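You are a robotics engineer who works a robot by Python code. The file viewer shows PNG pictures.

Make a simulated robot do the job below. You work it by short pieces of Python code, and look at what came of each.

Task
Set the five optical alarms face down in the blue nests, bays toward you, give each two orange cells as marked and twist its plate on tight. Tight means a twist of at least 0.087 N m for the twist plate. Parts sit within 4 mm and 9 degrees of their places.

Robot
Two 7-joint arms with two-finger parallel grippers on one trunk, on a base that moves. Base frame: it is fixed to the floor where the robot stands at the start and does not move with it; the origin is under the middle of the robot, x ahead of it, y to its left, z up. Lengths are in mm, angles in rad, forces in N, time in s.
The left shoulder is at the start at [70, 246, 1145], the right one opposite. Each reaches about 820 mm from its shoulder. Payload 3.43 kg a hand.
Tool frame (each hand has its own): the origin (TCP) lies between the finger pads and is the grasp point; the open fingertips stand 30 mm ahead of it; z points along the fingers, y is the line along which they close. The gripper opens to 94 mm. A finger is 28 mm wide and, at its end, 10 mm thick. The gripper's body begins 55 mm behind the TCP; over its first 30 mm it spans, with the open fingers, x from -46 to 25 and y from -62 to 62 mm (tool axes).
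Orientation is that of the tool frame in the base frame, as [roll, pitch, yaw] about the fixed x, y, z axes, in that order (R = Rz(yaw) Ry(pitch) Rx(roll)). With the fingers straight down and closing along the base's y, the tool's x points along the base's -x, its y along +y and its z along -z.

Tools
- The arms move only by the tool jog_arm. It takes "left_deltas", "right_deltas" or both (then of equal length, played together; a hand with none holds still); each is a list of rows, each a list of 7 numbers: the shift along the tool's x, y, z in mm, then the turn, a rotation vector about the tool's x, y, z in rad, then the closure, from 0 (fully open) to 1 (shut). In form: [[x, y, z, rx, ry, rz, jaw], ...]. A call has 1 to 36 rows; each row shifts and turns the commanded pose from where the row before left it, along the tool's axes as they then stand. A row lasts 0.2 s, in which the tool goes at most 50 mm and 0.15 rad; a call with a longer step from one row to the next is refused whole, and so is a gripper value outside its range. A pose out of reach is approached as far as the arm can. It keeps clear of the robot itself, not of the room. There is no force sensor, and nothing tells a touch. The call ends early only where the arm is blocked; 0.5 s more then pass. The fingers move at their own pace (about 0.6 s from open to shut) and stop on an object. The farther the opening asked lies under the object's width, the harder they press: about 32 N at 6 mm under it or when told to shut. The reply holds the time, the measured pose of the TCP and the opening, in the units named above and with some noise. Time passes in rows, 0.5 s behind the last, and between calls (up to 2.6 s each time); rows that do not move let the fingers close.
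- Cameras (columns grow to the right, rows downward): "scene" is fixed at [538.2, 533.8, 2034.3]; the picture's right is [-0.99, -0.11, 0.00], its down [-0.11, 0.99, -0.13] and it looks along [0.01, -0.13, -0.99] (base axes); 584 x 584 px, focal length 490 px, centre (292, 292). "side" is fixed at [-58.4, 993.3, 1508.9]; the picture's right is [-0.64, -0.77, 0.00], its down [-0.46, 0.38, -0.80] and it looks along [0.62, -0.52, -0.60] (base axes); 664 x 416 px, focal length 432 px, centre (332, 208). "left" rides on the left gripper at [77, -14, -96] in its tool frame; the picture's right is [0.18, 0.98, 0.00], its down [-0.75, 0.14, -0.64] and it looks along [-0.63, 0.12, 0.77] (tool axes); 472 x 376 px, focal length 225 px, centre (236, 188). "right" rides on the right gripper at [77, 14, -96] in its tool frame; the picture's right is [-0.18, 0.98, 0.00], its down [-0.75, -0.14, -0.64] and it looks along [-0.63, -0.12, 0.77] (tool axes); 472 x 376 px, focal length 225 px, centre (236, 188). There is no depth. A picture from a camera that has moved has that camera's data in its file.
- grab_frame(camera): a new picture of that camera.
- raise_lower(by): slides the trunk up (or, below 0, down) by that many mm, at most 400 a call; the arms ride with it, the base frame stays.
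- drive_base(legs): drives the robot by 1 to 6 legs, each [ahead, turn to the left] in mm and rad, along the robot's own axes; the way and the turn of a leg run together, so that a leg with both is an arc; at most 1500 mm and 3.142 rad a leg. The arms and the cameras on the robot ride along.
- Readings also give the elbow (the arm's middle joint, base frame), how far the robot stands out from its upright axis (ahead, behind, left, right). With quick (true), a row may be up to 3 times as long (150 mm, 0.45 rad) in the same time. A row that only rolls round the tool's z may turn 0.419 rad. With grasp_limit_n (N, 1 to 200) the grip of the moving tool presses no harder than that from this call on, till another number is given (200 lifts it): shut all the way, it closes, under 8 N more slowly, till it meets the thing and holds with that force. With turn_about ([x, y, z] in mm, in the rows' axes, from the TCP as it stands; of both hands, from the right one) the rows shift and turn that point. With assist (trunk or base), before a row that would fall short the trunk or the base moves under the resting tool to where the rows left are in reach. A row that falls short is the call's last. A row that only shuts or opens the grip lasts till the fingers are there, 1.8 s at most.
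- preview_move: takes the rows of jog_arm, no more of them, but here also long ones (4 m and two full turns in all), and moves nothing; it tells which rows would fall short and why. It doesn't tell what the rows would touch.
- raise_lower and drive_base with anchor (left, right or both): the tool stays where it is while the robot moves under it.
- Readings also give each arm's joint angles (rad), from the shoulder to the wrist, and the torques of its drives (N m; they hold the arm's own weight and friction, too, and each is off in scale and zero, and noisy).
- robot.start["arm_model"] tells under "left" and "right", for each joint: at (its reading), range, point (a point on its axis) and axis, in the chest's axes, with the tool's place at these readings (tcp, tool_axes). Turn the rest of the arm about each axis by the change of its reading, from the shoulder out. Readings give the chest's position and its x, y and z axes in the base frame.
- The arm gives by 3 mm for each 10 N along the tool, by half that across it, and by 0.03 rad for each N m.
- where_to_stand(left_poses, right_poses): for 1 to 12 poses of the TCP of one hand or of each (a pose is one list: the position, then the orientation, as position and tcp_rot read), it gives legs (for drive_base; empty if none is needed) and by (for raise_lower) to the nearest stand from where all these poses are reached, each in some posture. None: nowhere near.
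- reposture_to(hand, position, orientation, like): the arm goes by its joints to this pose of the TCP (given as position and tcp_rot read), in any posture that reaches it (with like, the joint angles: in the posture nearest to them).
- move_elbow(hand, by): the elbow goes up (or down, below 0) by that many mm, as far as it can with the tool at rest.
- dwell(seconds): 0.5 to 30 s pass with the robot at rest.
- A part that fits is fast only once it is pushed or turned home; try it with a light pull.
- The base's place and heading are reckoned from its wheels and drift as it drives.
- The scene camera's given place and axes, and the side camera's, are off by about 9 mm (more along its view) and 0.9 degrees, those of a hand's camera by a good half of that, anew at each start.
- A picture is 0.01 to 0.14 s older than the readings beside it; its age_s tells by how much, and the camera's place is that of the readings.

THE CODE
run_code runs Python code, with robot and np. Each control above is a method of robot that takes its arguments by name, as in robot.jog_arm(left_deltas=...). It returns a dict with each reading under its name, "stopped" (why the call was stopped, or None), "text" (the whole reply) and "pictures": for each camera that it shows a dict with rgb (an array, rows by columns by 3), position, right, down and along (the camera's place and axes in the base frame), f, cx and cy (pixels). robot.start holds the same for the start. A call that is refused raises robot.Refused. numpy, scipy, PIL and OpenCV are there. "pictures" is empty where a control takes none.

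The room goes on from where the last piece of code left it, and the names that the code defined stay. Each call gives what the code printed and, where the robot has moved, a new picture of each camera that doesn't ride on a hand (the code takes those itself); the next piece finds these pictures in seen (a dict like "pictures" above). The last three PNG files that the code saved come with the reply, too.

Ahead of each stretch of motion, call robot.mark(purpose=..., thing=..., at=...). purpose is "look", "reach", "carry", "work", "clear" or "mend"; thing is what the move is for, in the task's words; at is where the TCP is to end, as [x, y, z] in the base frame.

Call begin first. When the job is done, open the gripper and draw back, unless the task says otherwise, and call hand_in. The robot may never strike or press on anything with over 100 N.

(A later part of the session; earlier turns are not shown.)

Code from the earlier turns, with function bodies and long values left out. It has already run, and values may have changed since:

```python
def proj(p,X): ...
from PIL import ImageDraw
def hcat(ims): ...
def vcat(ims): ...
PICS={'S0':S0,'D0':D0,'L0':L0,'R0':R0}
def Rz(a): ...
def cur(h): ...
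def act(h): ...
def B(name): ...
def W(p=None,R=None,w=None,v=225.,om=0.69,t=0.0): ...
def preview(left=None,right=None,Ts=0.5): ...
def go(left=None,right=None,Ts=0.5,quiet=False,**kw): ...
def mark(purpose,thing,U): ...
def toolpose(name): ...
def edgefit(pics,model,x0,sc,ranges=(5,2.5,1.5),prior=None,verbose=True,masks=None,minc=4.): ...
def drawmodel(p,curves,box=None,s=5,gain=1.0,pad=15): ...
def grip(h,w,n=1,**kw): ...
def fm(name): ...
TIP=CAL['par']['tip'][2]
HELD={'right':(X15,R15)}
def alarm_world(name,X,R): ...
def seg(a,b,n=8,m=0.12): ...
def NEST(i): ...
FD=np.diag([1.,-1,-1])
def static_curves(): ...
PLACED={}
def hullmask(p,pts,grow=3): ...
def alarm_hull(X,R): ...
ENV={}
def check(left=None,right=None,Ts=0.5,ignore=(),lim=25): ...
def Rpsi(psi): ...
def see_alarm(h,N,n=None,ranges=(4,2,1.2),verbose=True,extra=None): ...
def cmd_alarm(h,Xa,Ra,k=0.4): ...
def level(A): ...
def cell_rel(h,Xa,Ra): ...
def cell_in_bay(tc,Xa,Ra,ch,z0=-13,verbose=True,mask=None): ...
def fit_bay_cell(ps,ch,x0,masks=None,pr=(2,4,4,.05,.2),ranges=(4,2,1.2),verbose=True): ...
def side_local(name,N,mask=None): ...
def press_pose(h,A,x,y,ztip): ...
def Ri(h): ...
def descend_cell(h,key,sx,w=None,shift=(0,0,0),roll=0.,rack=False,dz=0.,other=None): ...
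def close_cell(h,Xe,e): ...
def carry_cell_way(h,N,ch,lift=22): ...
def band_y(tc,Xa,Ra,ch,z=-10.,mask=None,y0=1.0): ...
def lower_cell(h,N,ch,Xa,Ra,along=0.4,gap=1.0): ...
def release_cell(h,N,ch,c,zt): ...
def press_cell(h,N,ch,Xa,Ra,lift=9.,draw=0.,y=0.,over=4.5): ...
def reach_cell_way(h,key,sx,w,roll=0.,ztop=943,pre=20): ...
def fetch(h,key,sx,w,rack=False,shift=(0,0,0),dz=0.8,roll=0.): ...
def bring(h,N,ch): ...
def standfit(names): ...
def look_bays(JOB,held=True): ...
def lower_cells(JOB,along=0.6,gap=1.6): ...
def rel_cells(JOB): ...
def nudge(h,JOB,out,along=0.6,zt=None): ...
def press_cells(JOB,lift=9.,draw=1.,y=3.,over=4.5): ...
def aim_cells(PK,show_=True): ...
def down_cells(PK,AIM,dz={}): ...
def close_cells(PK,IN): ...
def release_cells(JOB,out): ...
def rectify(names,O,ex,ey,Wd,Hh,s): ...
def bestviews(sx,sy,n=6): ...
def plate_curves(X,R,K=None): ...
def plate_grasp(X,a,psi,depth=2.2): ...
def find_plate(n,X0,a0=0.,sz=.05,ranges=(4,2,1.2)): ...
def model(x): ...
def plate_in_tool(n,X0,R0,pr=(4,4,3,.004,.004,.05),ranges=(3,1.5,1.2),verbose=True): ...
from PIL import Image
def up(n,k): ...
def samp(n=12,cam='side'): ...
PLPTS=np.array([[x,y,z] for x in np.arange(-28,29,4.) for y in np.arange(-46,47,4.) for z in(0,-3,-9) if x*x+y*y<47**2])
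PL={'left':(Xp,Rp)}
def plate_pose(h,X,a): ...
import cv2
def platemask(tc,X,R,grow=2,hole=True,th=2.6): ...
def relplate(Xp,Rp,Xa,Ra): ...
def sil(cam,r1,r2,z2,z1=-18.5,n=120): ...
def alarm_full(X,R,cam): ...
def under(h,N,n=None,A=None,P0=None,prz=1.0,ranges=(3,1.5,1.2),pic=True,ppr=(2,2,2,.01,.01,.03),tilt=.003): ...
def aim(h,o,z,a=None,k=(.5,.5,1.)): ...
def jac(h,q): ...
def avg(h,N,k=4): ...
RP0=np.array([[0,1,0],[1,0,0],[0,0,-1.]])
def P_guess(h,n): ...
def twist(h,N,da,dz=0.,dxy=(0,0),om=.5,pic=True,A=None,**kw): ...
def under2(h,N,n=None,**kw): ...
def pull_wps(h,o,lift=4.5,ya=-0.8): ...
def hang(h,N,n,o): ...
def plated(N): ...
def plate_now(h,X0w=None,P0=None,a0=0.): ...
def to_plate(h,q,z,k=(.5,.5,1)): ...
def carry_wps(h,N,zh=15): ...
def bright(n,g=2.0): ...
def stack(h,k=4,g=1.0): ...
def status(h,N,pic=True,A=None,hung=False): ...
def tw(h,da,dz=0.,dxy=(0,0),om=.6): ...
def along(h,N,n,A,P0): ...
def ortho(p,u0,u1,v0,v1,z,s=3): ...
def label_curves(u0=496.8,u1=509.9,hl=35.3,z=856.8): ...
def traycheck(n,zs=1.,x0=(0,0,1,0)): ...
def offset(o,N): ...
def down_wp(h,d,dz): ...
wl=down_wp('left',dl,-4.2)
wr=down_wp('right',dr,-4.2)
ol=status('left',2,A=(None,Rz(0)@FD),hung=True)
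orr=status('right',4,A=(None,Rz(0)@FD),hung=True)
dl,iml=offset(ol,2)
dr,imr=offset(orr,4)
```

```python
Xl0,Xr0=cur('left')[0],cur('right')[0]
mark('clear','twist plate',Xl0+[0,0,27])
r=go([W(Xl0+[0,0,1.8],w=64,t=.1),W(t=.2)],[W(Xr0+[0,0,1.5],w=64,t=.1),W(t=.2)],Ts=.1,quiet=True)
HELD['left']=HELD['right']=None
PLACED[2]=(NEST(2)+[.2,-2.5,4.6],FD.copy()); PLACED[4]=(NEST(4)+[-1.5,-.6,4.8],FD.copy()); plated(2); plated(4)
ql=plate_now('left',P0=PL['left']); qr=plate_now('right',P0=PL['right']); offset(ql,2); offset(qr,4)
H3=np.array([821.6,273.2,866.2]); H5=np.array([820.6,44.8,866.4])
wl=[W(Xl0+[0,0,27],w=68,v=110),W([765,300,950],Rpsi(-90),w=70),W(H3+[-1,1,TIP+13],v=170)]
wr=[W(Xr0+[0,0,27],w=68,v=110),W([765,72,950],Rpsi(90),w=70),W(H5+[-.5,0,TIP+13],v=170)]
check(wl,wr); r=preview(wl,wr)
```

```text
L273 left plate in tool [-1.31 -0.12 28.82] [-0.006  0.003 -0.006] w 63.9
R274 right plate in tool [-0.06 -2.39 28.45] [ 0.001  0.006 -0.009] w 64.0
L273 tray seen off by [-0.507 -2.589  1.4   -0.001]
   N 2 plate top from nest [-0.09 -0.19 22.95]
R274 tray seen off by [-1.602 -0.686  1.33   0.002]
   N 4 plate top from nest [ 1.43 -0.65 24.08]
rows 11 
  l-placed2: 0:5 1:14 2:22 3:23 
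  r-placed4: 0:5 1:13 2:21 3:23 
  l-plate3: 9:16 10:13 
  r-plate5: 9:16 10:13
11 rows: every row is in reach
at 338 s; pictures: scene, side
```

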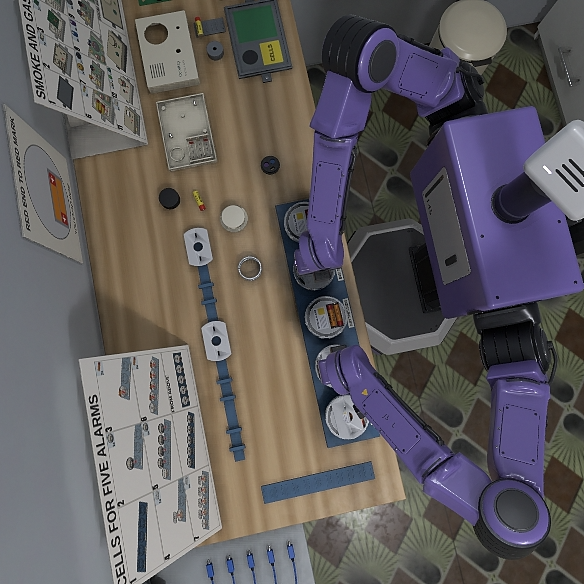

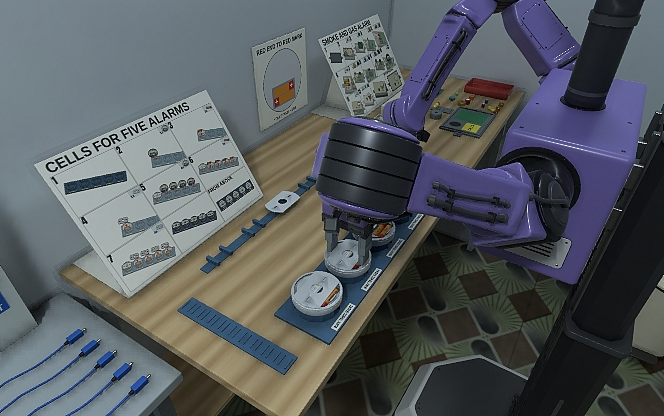

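```python
mark('reach','twist plate',H3+[0,0,27.7])
r=go(wl,wr)
ql=plate_now('left',H3); qr=plate_now('right',H5)
Xl,Rl=to_plate('left',ql,27.7,k=(.5,.5,0)); Xr,Rr=to_plate('right',qr,27.4,k=(.5,.5,0))
Xl[2]+=2.0; Xr[2]+=1.5      # the arms' usual sag out here
print(Xl-cur('left')[0],Xr-cur('right')[0]); hcat([ql['im'],qr['im']]).save('b.png')
assert max(np.hypot(*q['Xp'][:2]) for q in(ql,qr))<5
r=go([W(Xl,Rl,w=64,v=35)],[W(Xr,Rr,w=64,v=35)],Ts=.4)
ql=plate_now('left',P0=(np.array([0,0,27.8]),ql['Rp'])); qr=plate_now('right',P0=(np.array([0,0,27.6]),qr['Rp'])); hcat([ql['im'],qr['im']]).save('a.png')
```

```text
left bench [818.3 273.  907.5] err [-2.3 -1.2 -0.9] [-0.    -0.001 -0.001] w 69.2 q [ 1.85  0.19  0.85  1.05 -0.56 -1.39 -0.53] elb [ 552.  447. 1209.]
right bench [823.   42.4 906.6] err [ 2.8 -2.4 -2. ] [ 0.001  0.002 -0.002] w 69.2 q [ 1.88  0.13  0.73  0.99 -0.43 -1.36 -0.65] elb [ 546.  -96. 1213.]
t 340.4 stopped None chest [134.2, 223.1, 1146.9]
L275 left plate in tool [ 0.85  2.43 40.27] [-0.001  0.003 -0.   ] w 69.2
R276 right plate in tool [-1.54  0.94 39.78] [ 0.004  0.007 -0.005] w 69.2
[  1.32795773   0.2514627  -11.42646135] [  0.42957753   0.40391998 -12.83731051]
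left bench [821.4 275.4 895.4] err [-0.5  1.  -1.5] [-0.    -0.003 -0.   ] w 64.4 q [ 1.83  0.18  0.84  1.02 -0.56 -1.38 -0.55] elb [ 552.  442. 1200.]
right bench [822.4  42.5 893.8] err [ 1.8 -2.7 -1.9] [0.002 0.001 0.001] w 63.9 q [ 1.86  0.13  0.72  0.99 -0.44 -1.34 -0.66] elb [ 546.  -98. 1209.]
t 342.2 stopped None chest [134.2, 222.9, 1146.9]
L277 left plate in tool [-0.59 -0.4  29.72] [-0.     0.003 -0.002] w 64.4
R278 right plate in tool [-1.15  0.47 27.32] [0.005 0.006 0.005] w 63.9
at 342 s; pictures: scene, side, b.png, a.png
```

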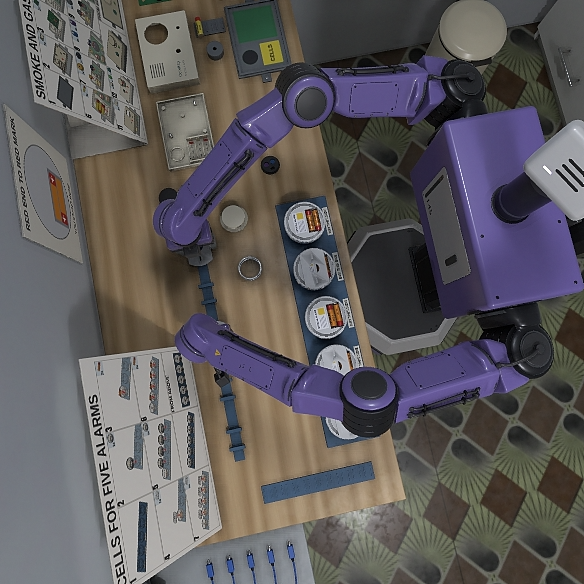

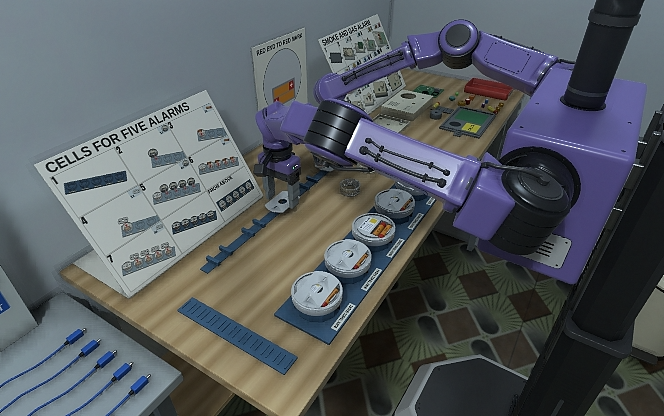

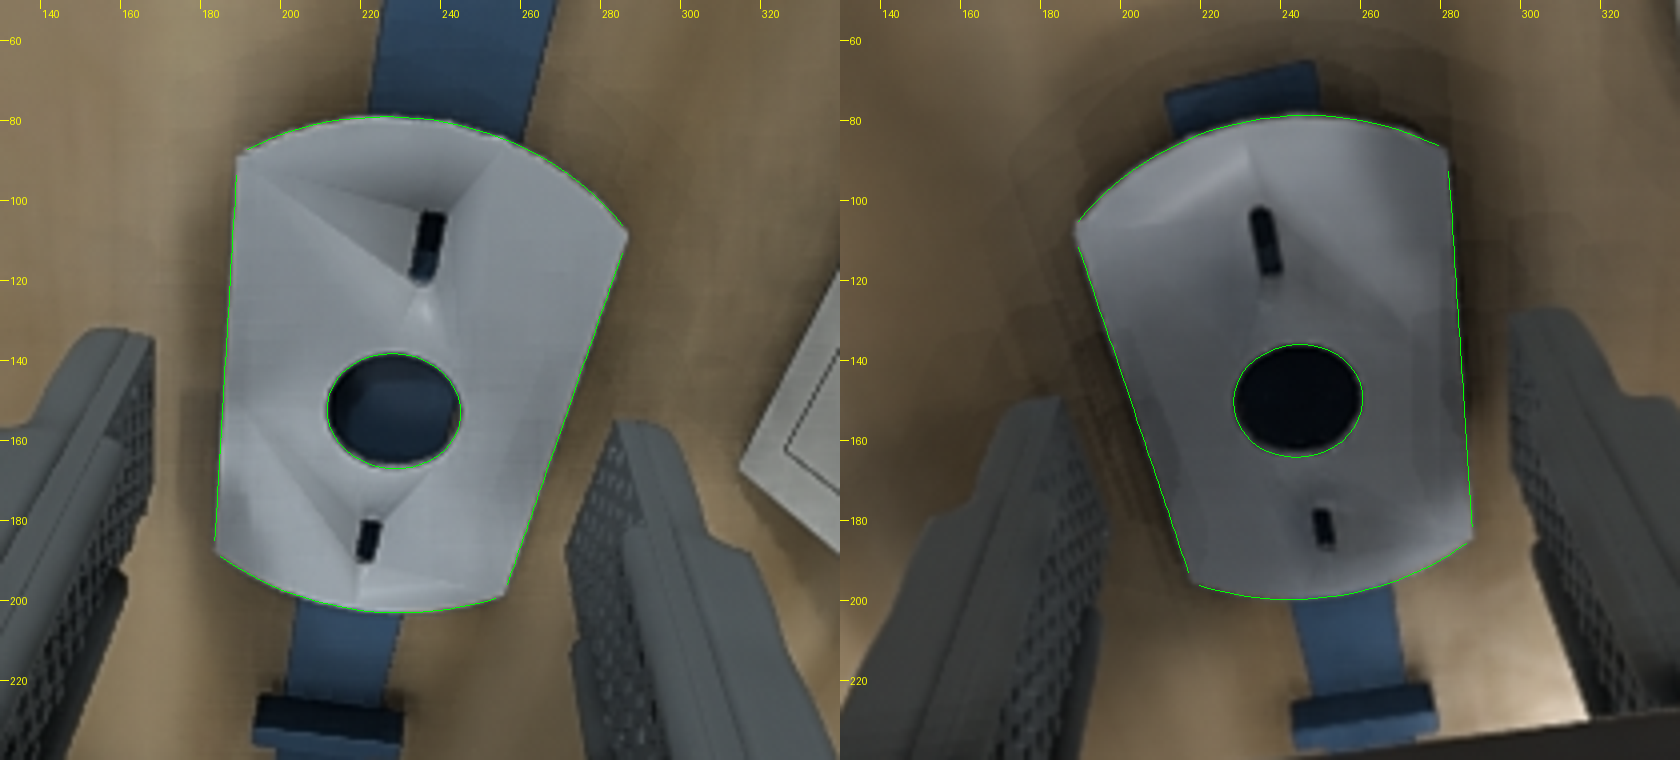

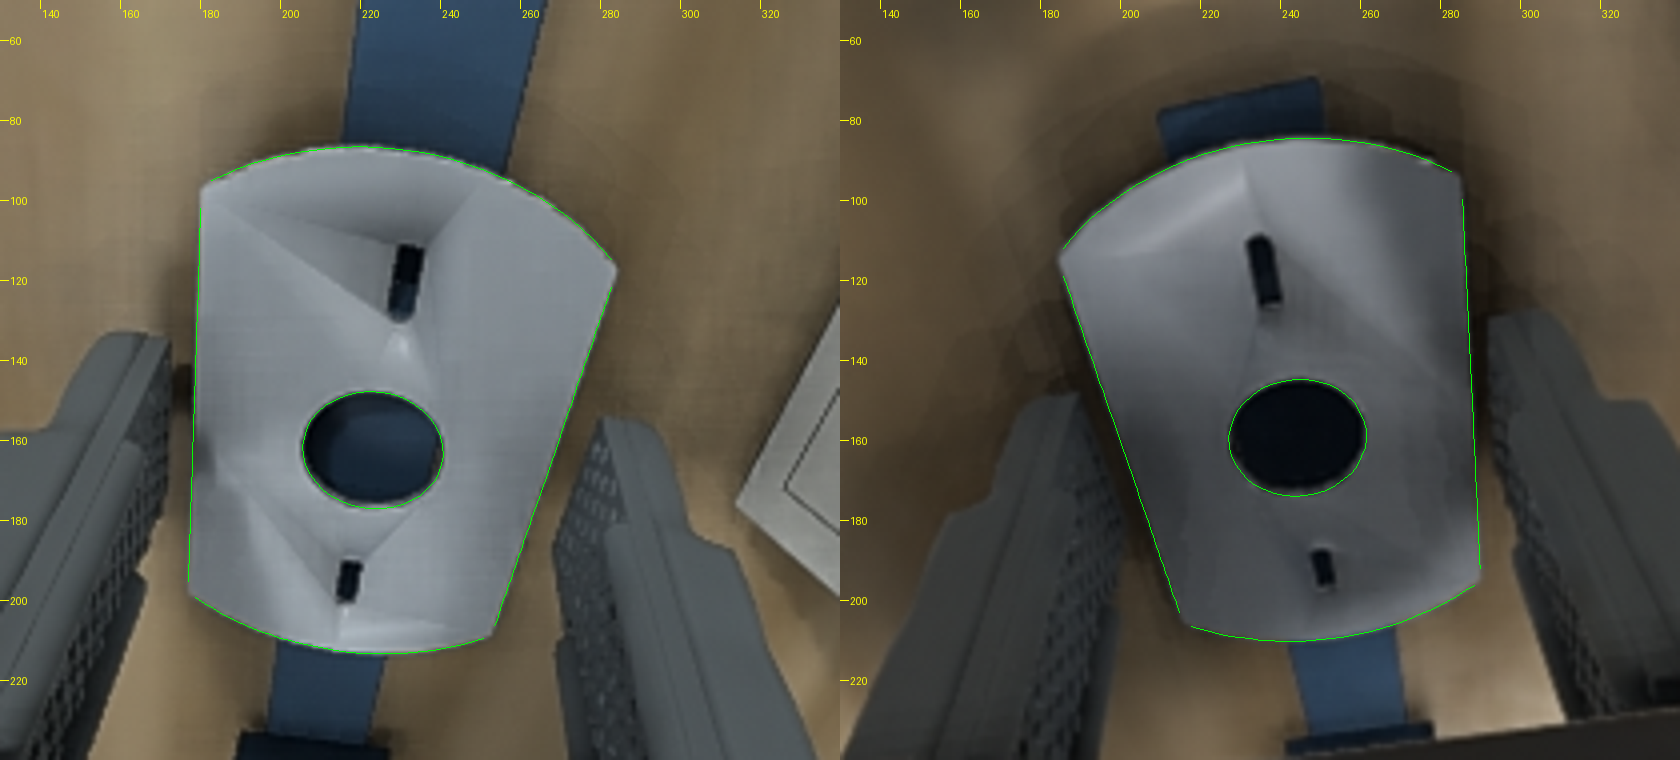

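```python
r=go([W(cur('left')[0]+[0,0,-1.7],t=.1),W(t=.5)],[W(w=48,t=.02),W(t=.6)],Ts=.1,grasp_limit_n=12)
ql=plate_now('left',P0=(np.array([-.3,0,27.8]),ql['Rp'])); qr=plate_now('right',P0=(qr['Xp'],qr['Rp']))
if 27.2<ql['Xp'][2]<28.15:
    r=grip('left',48,grasp_limit_n=12); ql=plate_now('left',P0=(ql['Xp'],ql['Rp'])); qr=plate_now('right',P0=(qr['Xp'],qr['Rp']))
hcat([ql['im'],qr['im']]).save('a.png')
```

```text
left bench [821.8 275.1 894.2] err [-0.1  0.6 -1. ] [-0.    -0.003 -0.   ] w 64.4 q [ 1.82  0.18  0.84  1.02 -0.56 -1.38 -0.55] elb [ 554.  443. 1200.]
right bench [822.2  42.6 894. ] err [ 1.6 -2.6 -1.7] [0.002 0.003 0.001] w 57.1 q [ 1.86  0.13  0.72  0.99 -0.44 -1.34 -0.66] elb [ 546.  -98. 1208.]
t 343.6 stopped None chest [134.2, 223.0, 1146.9]
L279 left plate in tool [-0.42 -0.56 28.51] [ 0.001  0.003 -0.003] w 64.4
R280 right plate in tool [-1.27 -0.08 26.9 ] [ 0.006  0.006 -0.   ] w 57.1
at 344 s; pictures: scene, side, a.png
```

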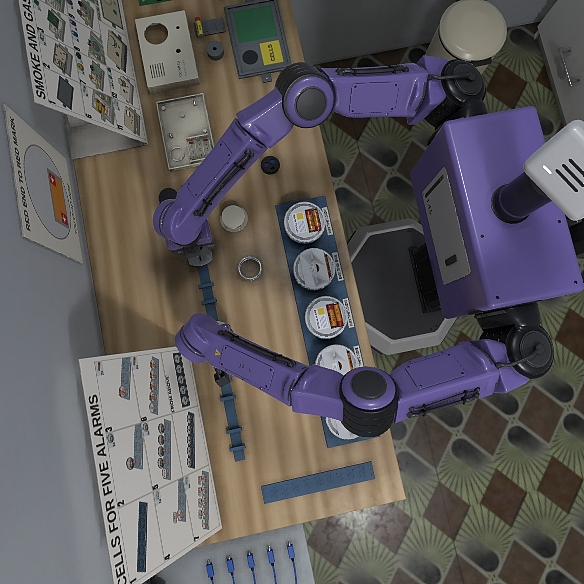

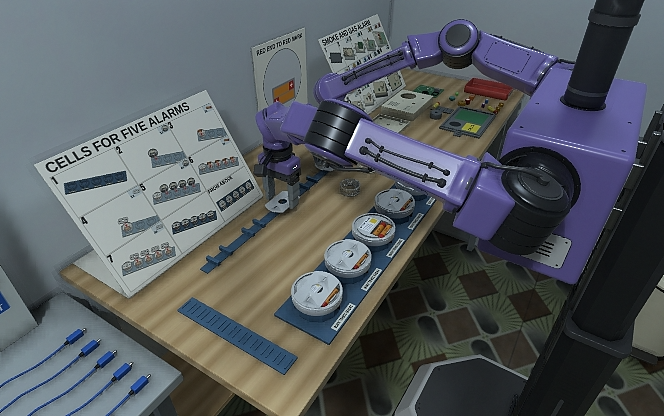

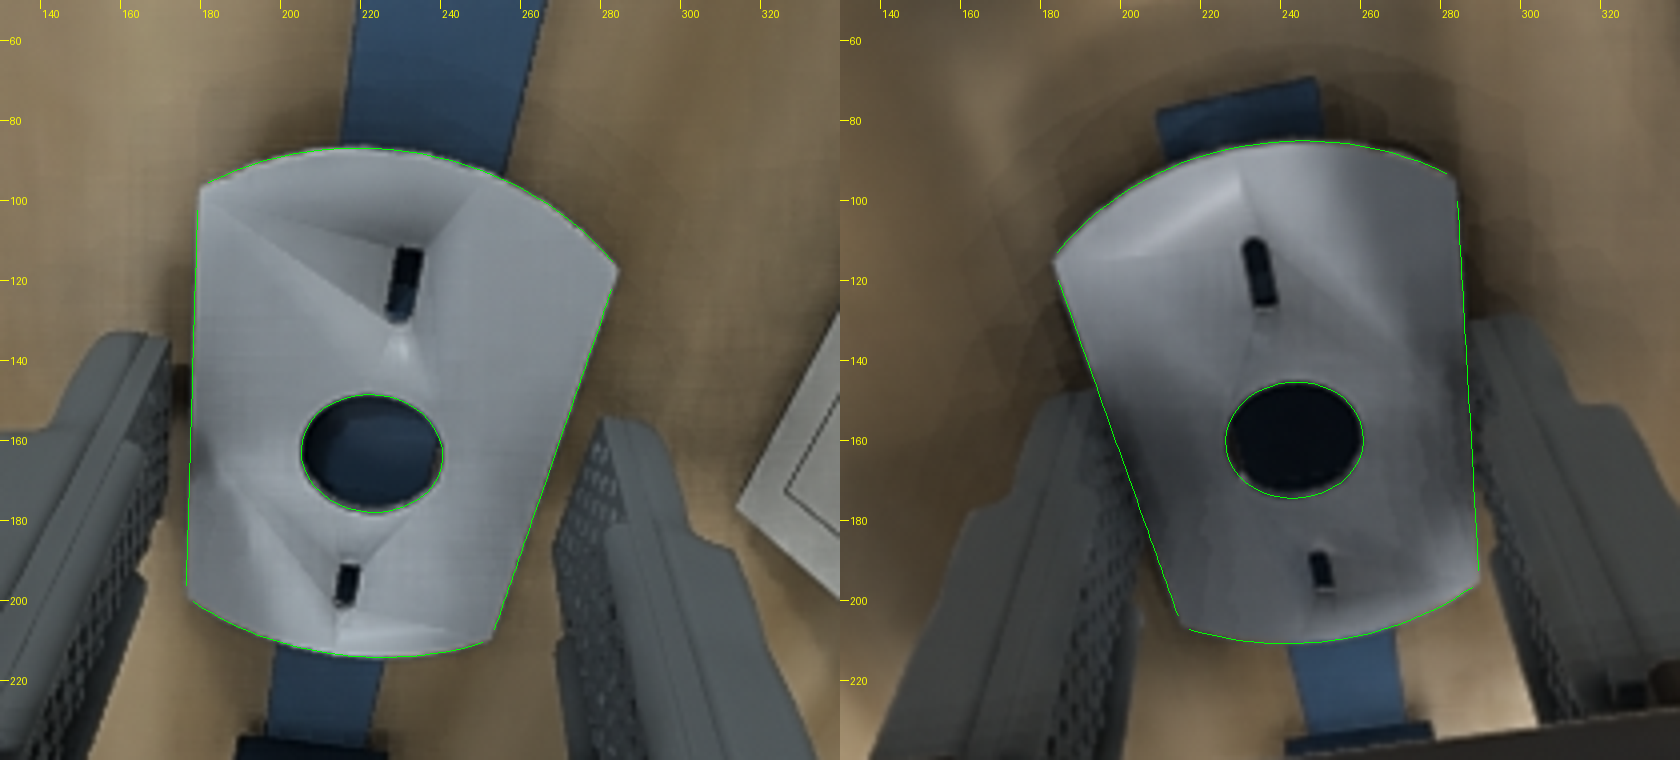

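```python
r=go([W(cur('left')[0]+[-.3,0,-.7],t=.1)],Ts=.1,quiet=True)
ql=plate_now('left',P0=(np.array([-.3,0,27.8]),ql['Rp']))
if 27.15<ql['Xp'][2]<28.15:
    r=grip('left',48,grasp_limit_n=12); ql=plate_now('left',P0=(ql['Xp'],ql['Rp'])); qr=plate_now('right',P0=(qr['Xp'],qr['Rp']))
    for h,q in(('left',ql),('right',qr)): PL[h]=(q['Xp'],q['Rp']); HELD[h]=(q['Xp'],q['Rp'],PLPTS)
    ENV.pop('plate3',None); ENV.pop('plate5',None)
    PLACED[3]=(PLACED[3][0]+[0,-1.5,0],PLACED[3][1])
    wl,Xhl=carry_wps('left',3); wr,Xhr=carry_wps('right',5)
    check(wl,wr); r=preview(wl,wr)
hcat([ql['im'],qr['im']]).save('a.png')
```

```text
L281 left plate in tool [-0.39 -0.8  27.15] [ 0.002  0.003 -0.001] w 64.4
at 344 s; pictures: scene, side, a.png
```

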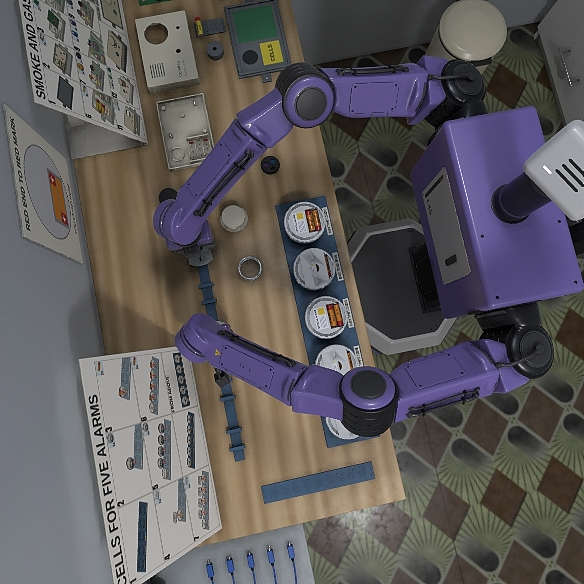

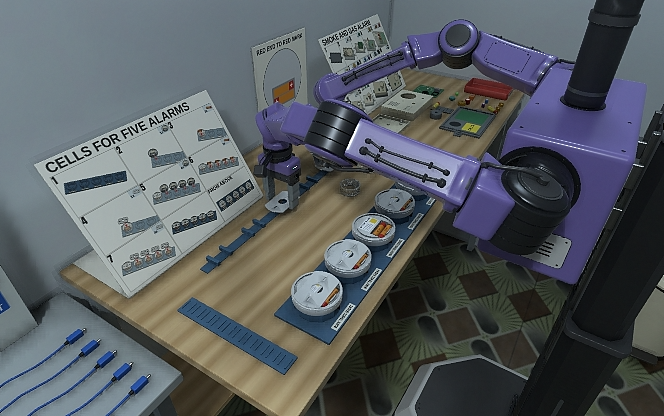

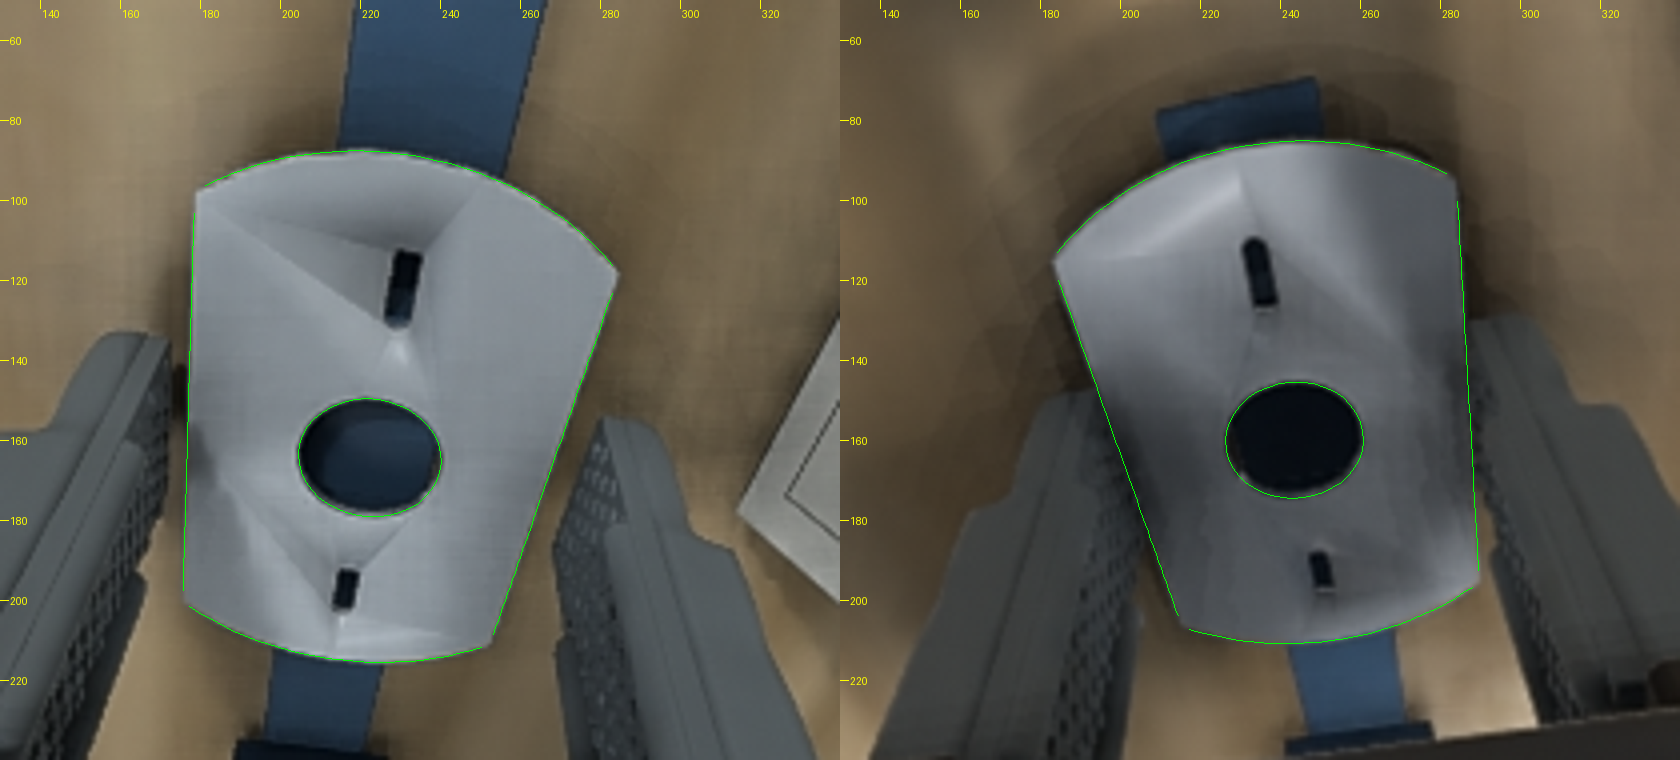

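```python
r=grip('left',48,grasp_limit_n=12); ql=plate_now('left',P0=(ql['Xp'],ql['Rp'])); qr=plate_now('right',P0=(qr['Xp'],qr['Rp']))
for h,q in(('left',ql),('right',qr)): PL[h]=(q['Xp'],q['Rp']); HELD[h]=(q['Xp'],q['Rp'],PLPTS)
ENV.pop('plate3',None); ENV.pop('plate5',None)
PLACED[3]=(PLACED[3][0]+[0,-1.,0],PLACED[3][1])
wl,Xhl=carry_wps('left',3); wr,Xhr=carry_wps('right',5)
check(wl,wr); r=preview(wl,wr)
```

```text
left bench [821.8 274.1 892.5] err [ 0.2 -0.3 -2. ] [-0.002 -0.003 -0.   ] w 57.1 q [ 1.82  0.18  0.84  1.02 -0.57 -1.37 -0.55] elb [ 552.  441. 1201.]
right bench [820.8  44.5 894.6] err [ 0.2 -0.7 -1.1] [0.002 0.003 0.001] w 57.1 q [ 1.86  0.13  0.72  0.99 -0.44 -1.34 -0.66] elb [ 541.  -94. 1206.]
t 345.9 stopped None chest [134.2, 223.0, 1146.9]
L282 left plate in tool [-0.43  0.21 26.89] [0.001 0.004 0.001] w 57.1
R283 right plate in tool [-1.27 -0.09 26.89] [0.006 0.006 0.   ] w 57.1
rows 12 
  l-table: 0:11 1:21 
  r-table: 0:12 1:22 
  l-placed3: 7:23 8:21 9:14 10:9 11:6 
  r-placed5: 7:23 8:20 9:14 10:8 11:6 
  r-placed4: 9:25 10:22 11:22 
  l-placed4: 10:21 11:20 
  l-placed2: 10:23 11:23
12 rows: every row is in reach
at 346 s; pictures: scene, side
```

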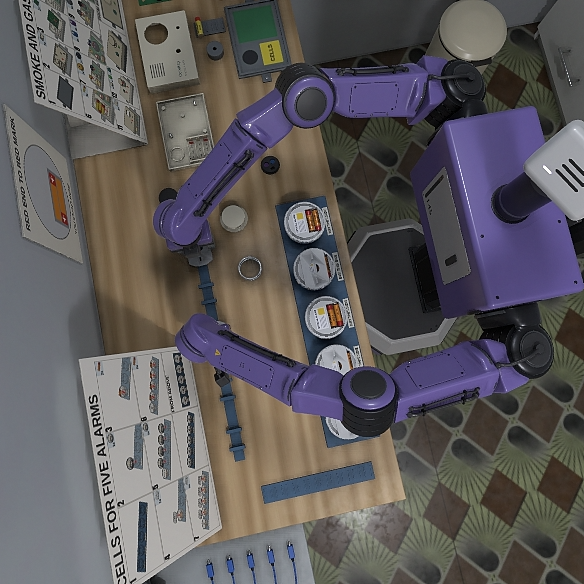

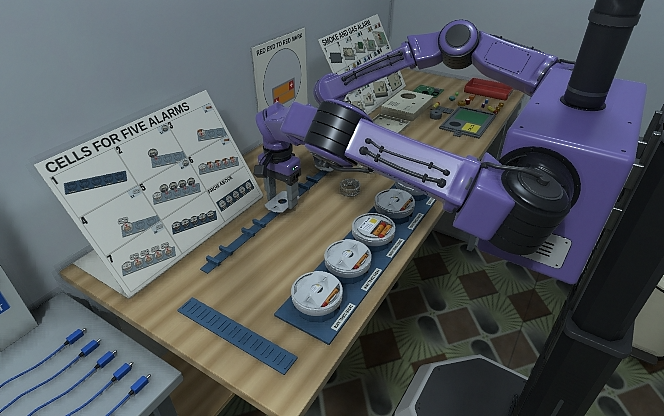

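```python
mark('carry','twist plate',Xhl-[0,0,13])
r=go(wl,wr)
ol=status('left',3); orr=status('right',5)
```

```text
left bench [557.6 272.3 940.5] err [-1.8 -1.   0.2] [ 0.002 -0.003 -0.001] w 57.1 q [ 2.55  0.3   0.62  2.25 -0.68 -0.85  0.63] elb [ 447.  484. 1367.]
right bench [561.9  43.5 938. ] err [ 0.6 -1.  -2.3] [0.006 0.004 0.004] w 57.1 q [ 2.37  0.55  0.73  2.25 -0.88 -1.09 -0.8 ] elb [ 454. -214. 1316.]
t 349.1 stopped None chest [134.2, 223.0, 1146.6]
left psi cmd -44.6 err [-1.8 -1.   0.2] [ 0.0019 -0.0032 -0.0009] w 57.1 tq [9.79, 0.06, 4.29, -4.32, 0.07, -0.1, -0.05] t 349.1
edgefit n 120 of 388 med px 0.13
L284 left plate in tool [-0.48  0.24 26.84] [0.006 0.007 0.002] | plate on alarm [-0.04 -2.54 15.3 ] yaw 45.6 tilt [ 0.007 -0.002] | alarm in nest [-2.67 -1.11  4.58] yaw -0.3
right psi cmd 134.4 err [ 0.6 -0.9 -2.3] [0.0061 0.0038 0.0037] w 57.1 tq [11.71, 0.65, 4.71, -3.36, 0.08, -0.13, 0.02] t 349.1
edgefit n 80 of 388 med px 0.15
R287 right plate in tool [-0.77 -0.11 26.54] [ 0.005  0.005 -0.001] | plate on alarm [ 0.99 -1.05 11.91] yaw 45.6 tilt [-0.003 -0.005] | alarm in nest [-2.26 -0.3   5.16] yaw -0.9
at 349 s; pictures: scene, side, a.png, c.png
```

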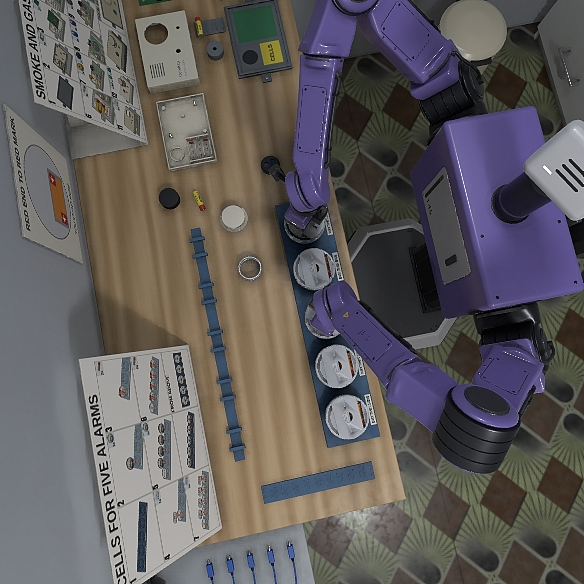

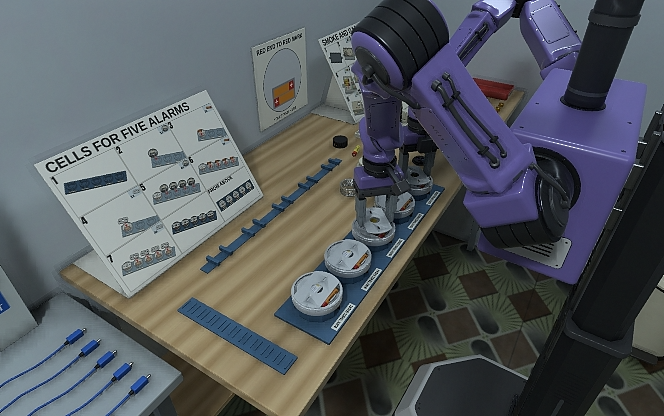

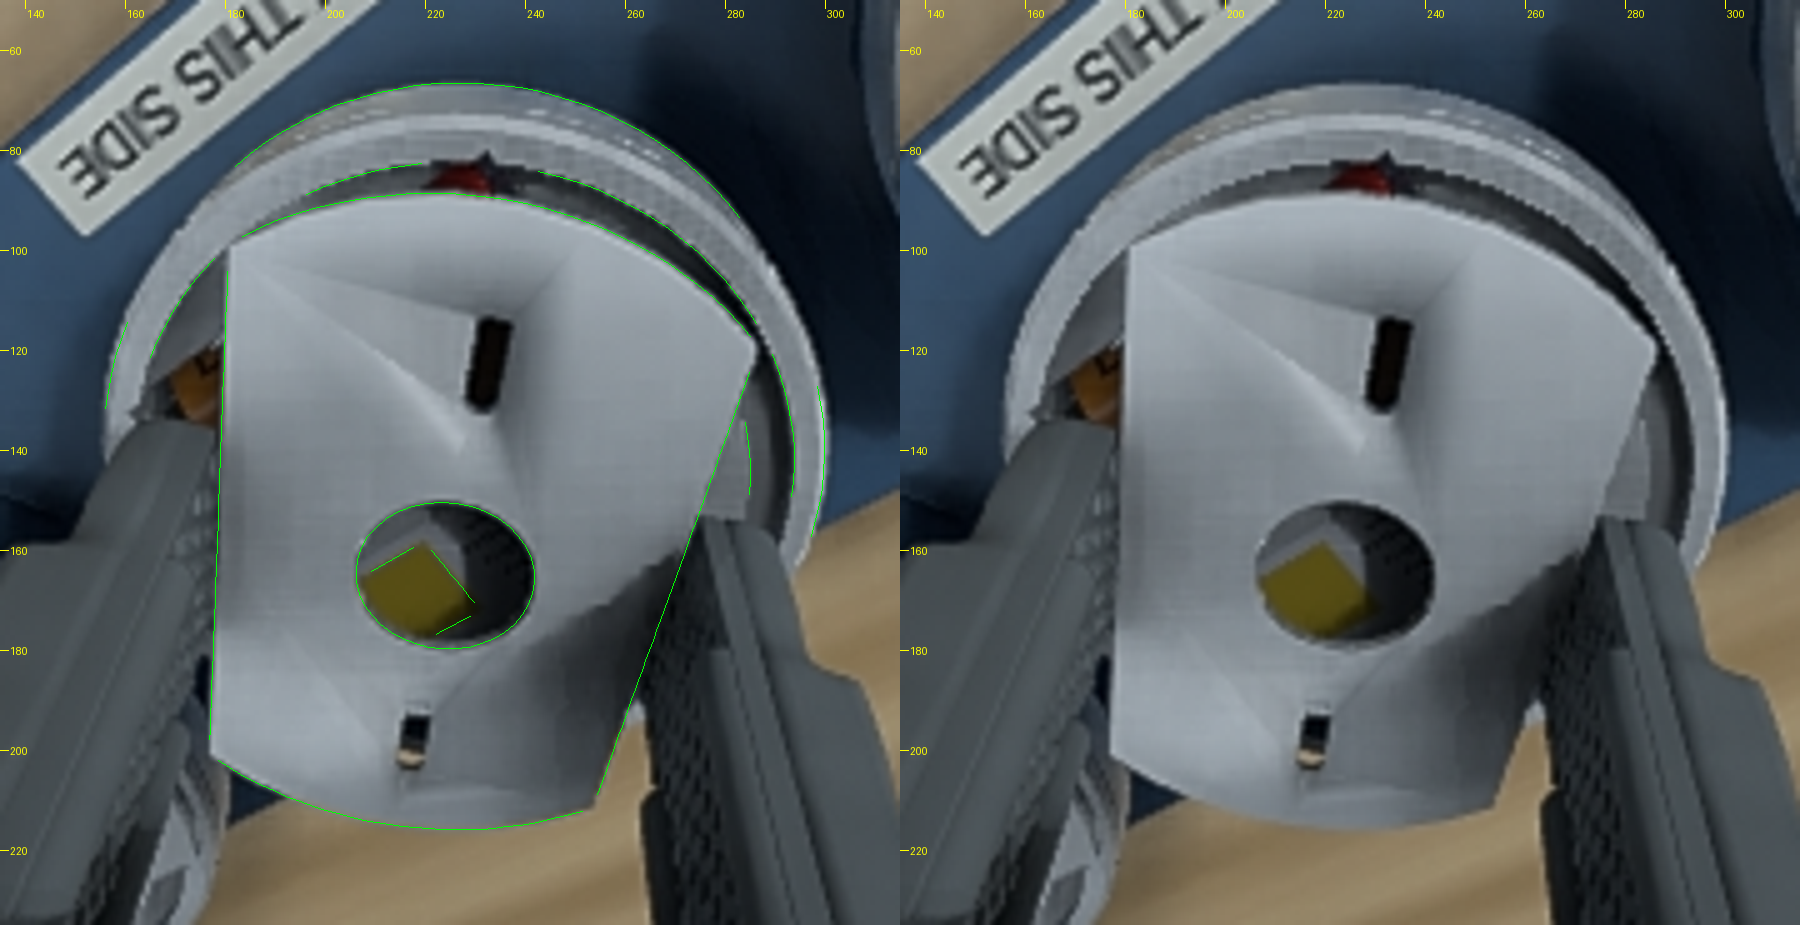

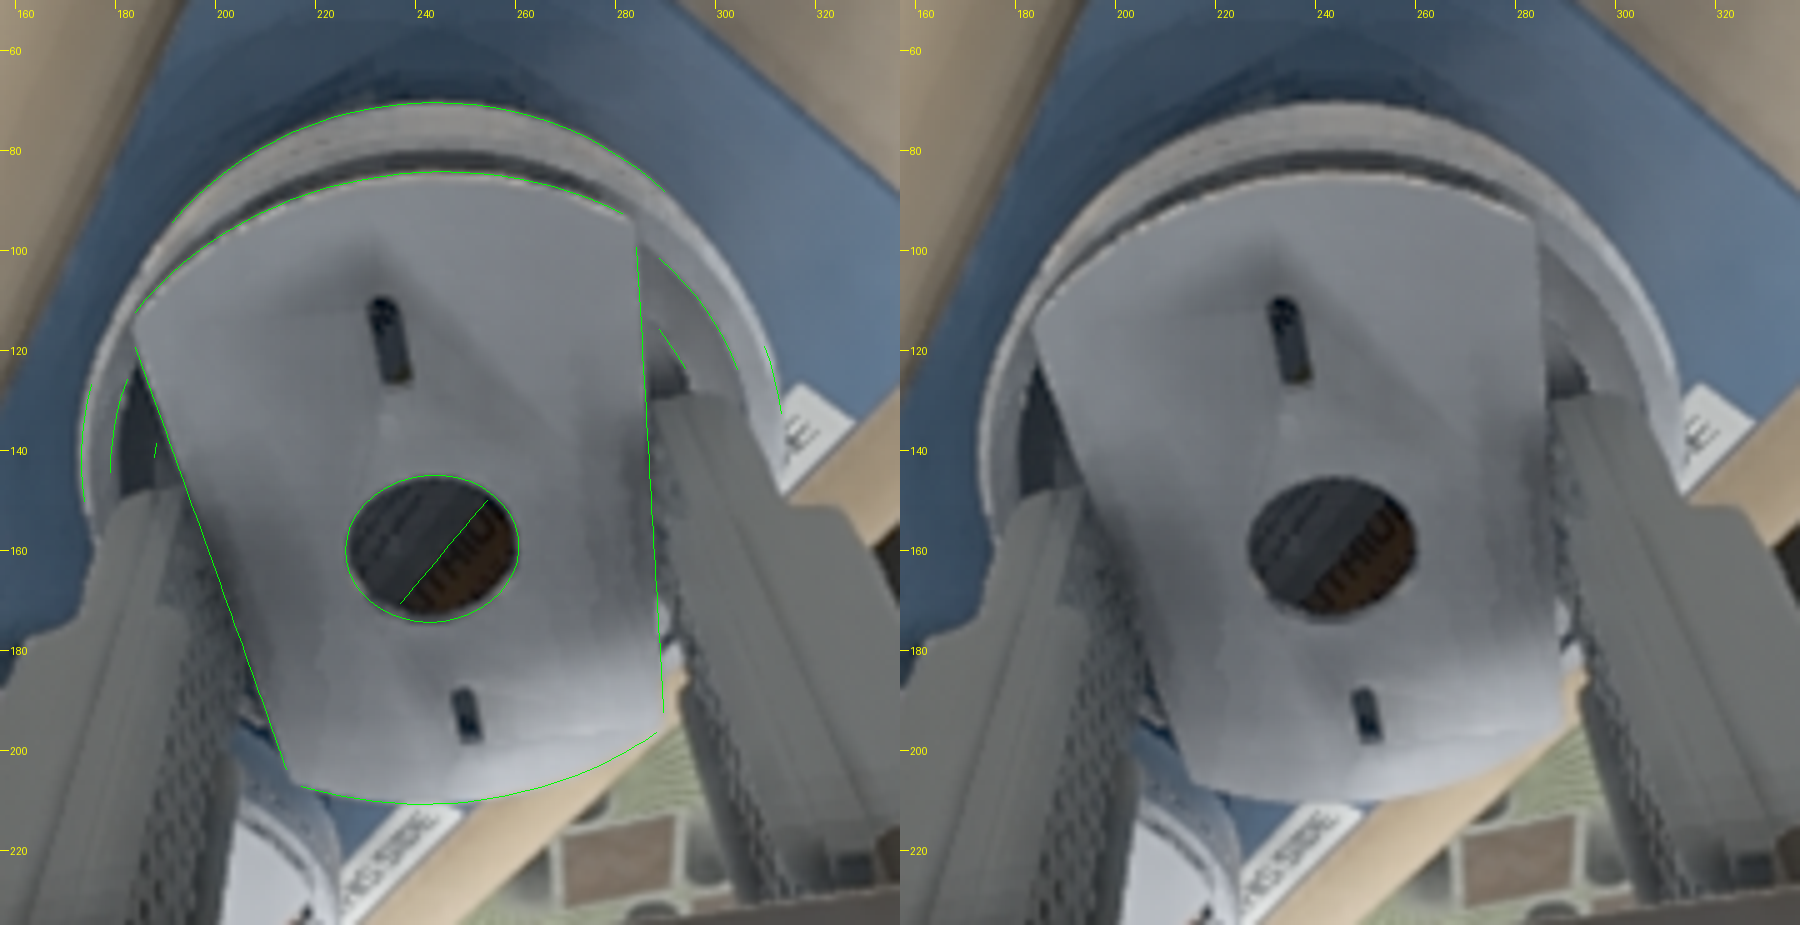

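```python
Xl,Rl=aim('left',ol,0.9,45,k=(.5,.5,0)); Xl[:2]+=[.4,-.1]
Xr,Rr=aim('right',orr,0.7,45,k=(.6,.6,0))
print(Xl-cur('left')[0],Xr-cur('right')[0])
r=go([W(Xl+[0,0,10.5],Rl,v=15),W(Xl,v=20)],[W(Xr+[0,0,10],Rr,v=12),W(Xr,v=20)],Ts=.4,quiet=True)
ol=status('left',3); orr=status('right',5)
```

```text
[ -0.42602924   1.97043272 -14.18888091] [ -0.74590919   0.68704371 -13.49740168]
left psi cmd -45.2 err [0.9 0.5 1.6] [-0.0003 -0.0011 -0.0011] w 57.5 tq [8.62, 0.17, 3.78, -2.69, 0.05, 0.23, 0.01] t 350.5
edgefit n 86 of 388 med px 0.14
L288 left plate in tool [-0.61  0.31 27.02] [ 0.004  0.009 -0.001] | plate on alarm [ 0.38 -0.11  2.34] yaw 45.1 tilt [ 0.008 -0.002] | alarm in nest [-1.22 -0.77  4.38] yaw -0.2
right psi cmd 133.8 err [ 0.2 -0.   1.6] [0.004  0.003  0.0032] w 57.1 tq [10.18, 0.06, 3.54, -1.67, 0.03, 0.23, 0.05] t 350.5
edgefit n 85 of 388 med px 0.15
R291 right plate in tool [-0.96 -0.17 26.71] [0.009 0.004 0.001] | plate on alarm [0.12 0.02 2.39] yaw 44.1 tilt [-0.005 -0.008] | alarm in nest [-1.81  0.11  5.42] yaw -0.2
at 351 s; pictures: scene, side, a.png, c.png
```

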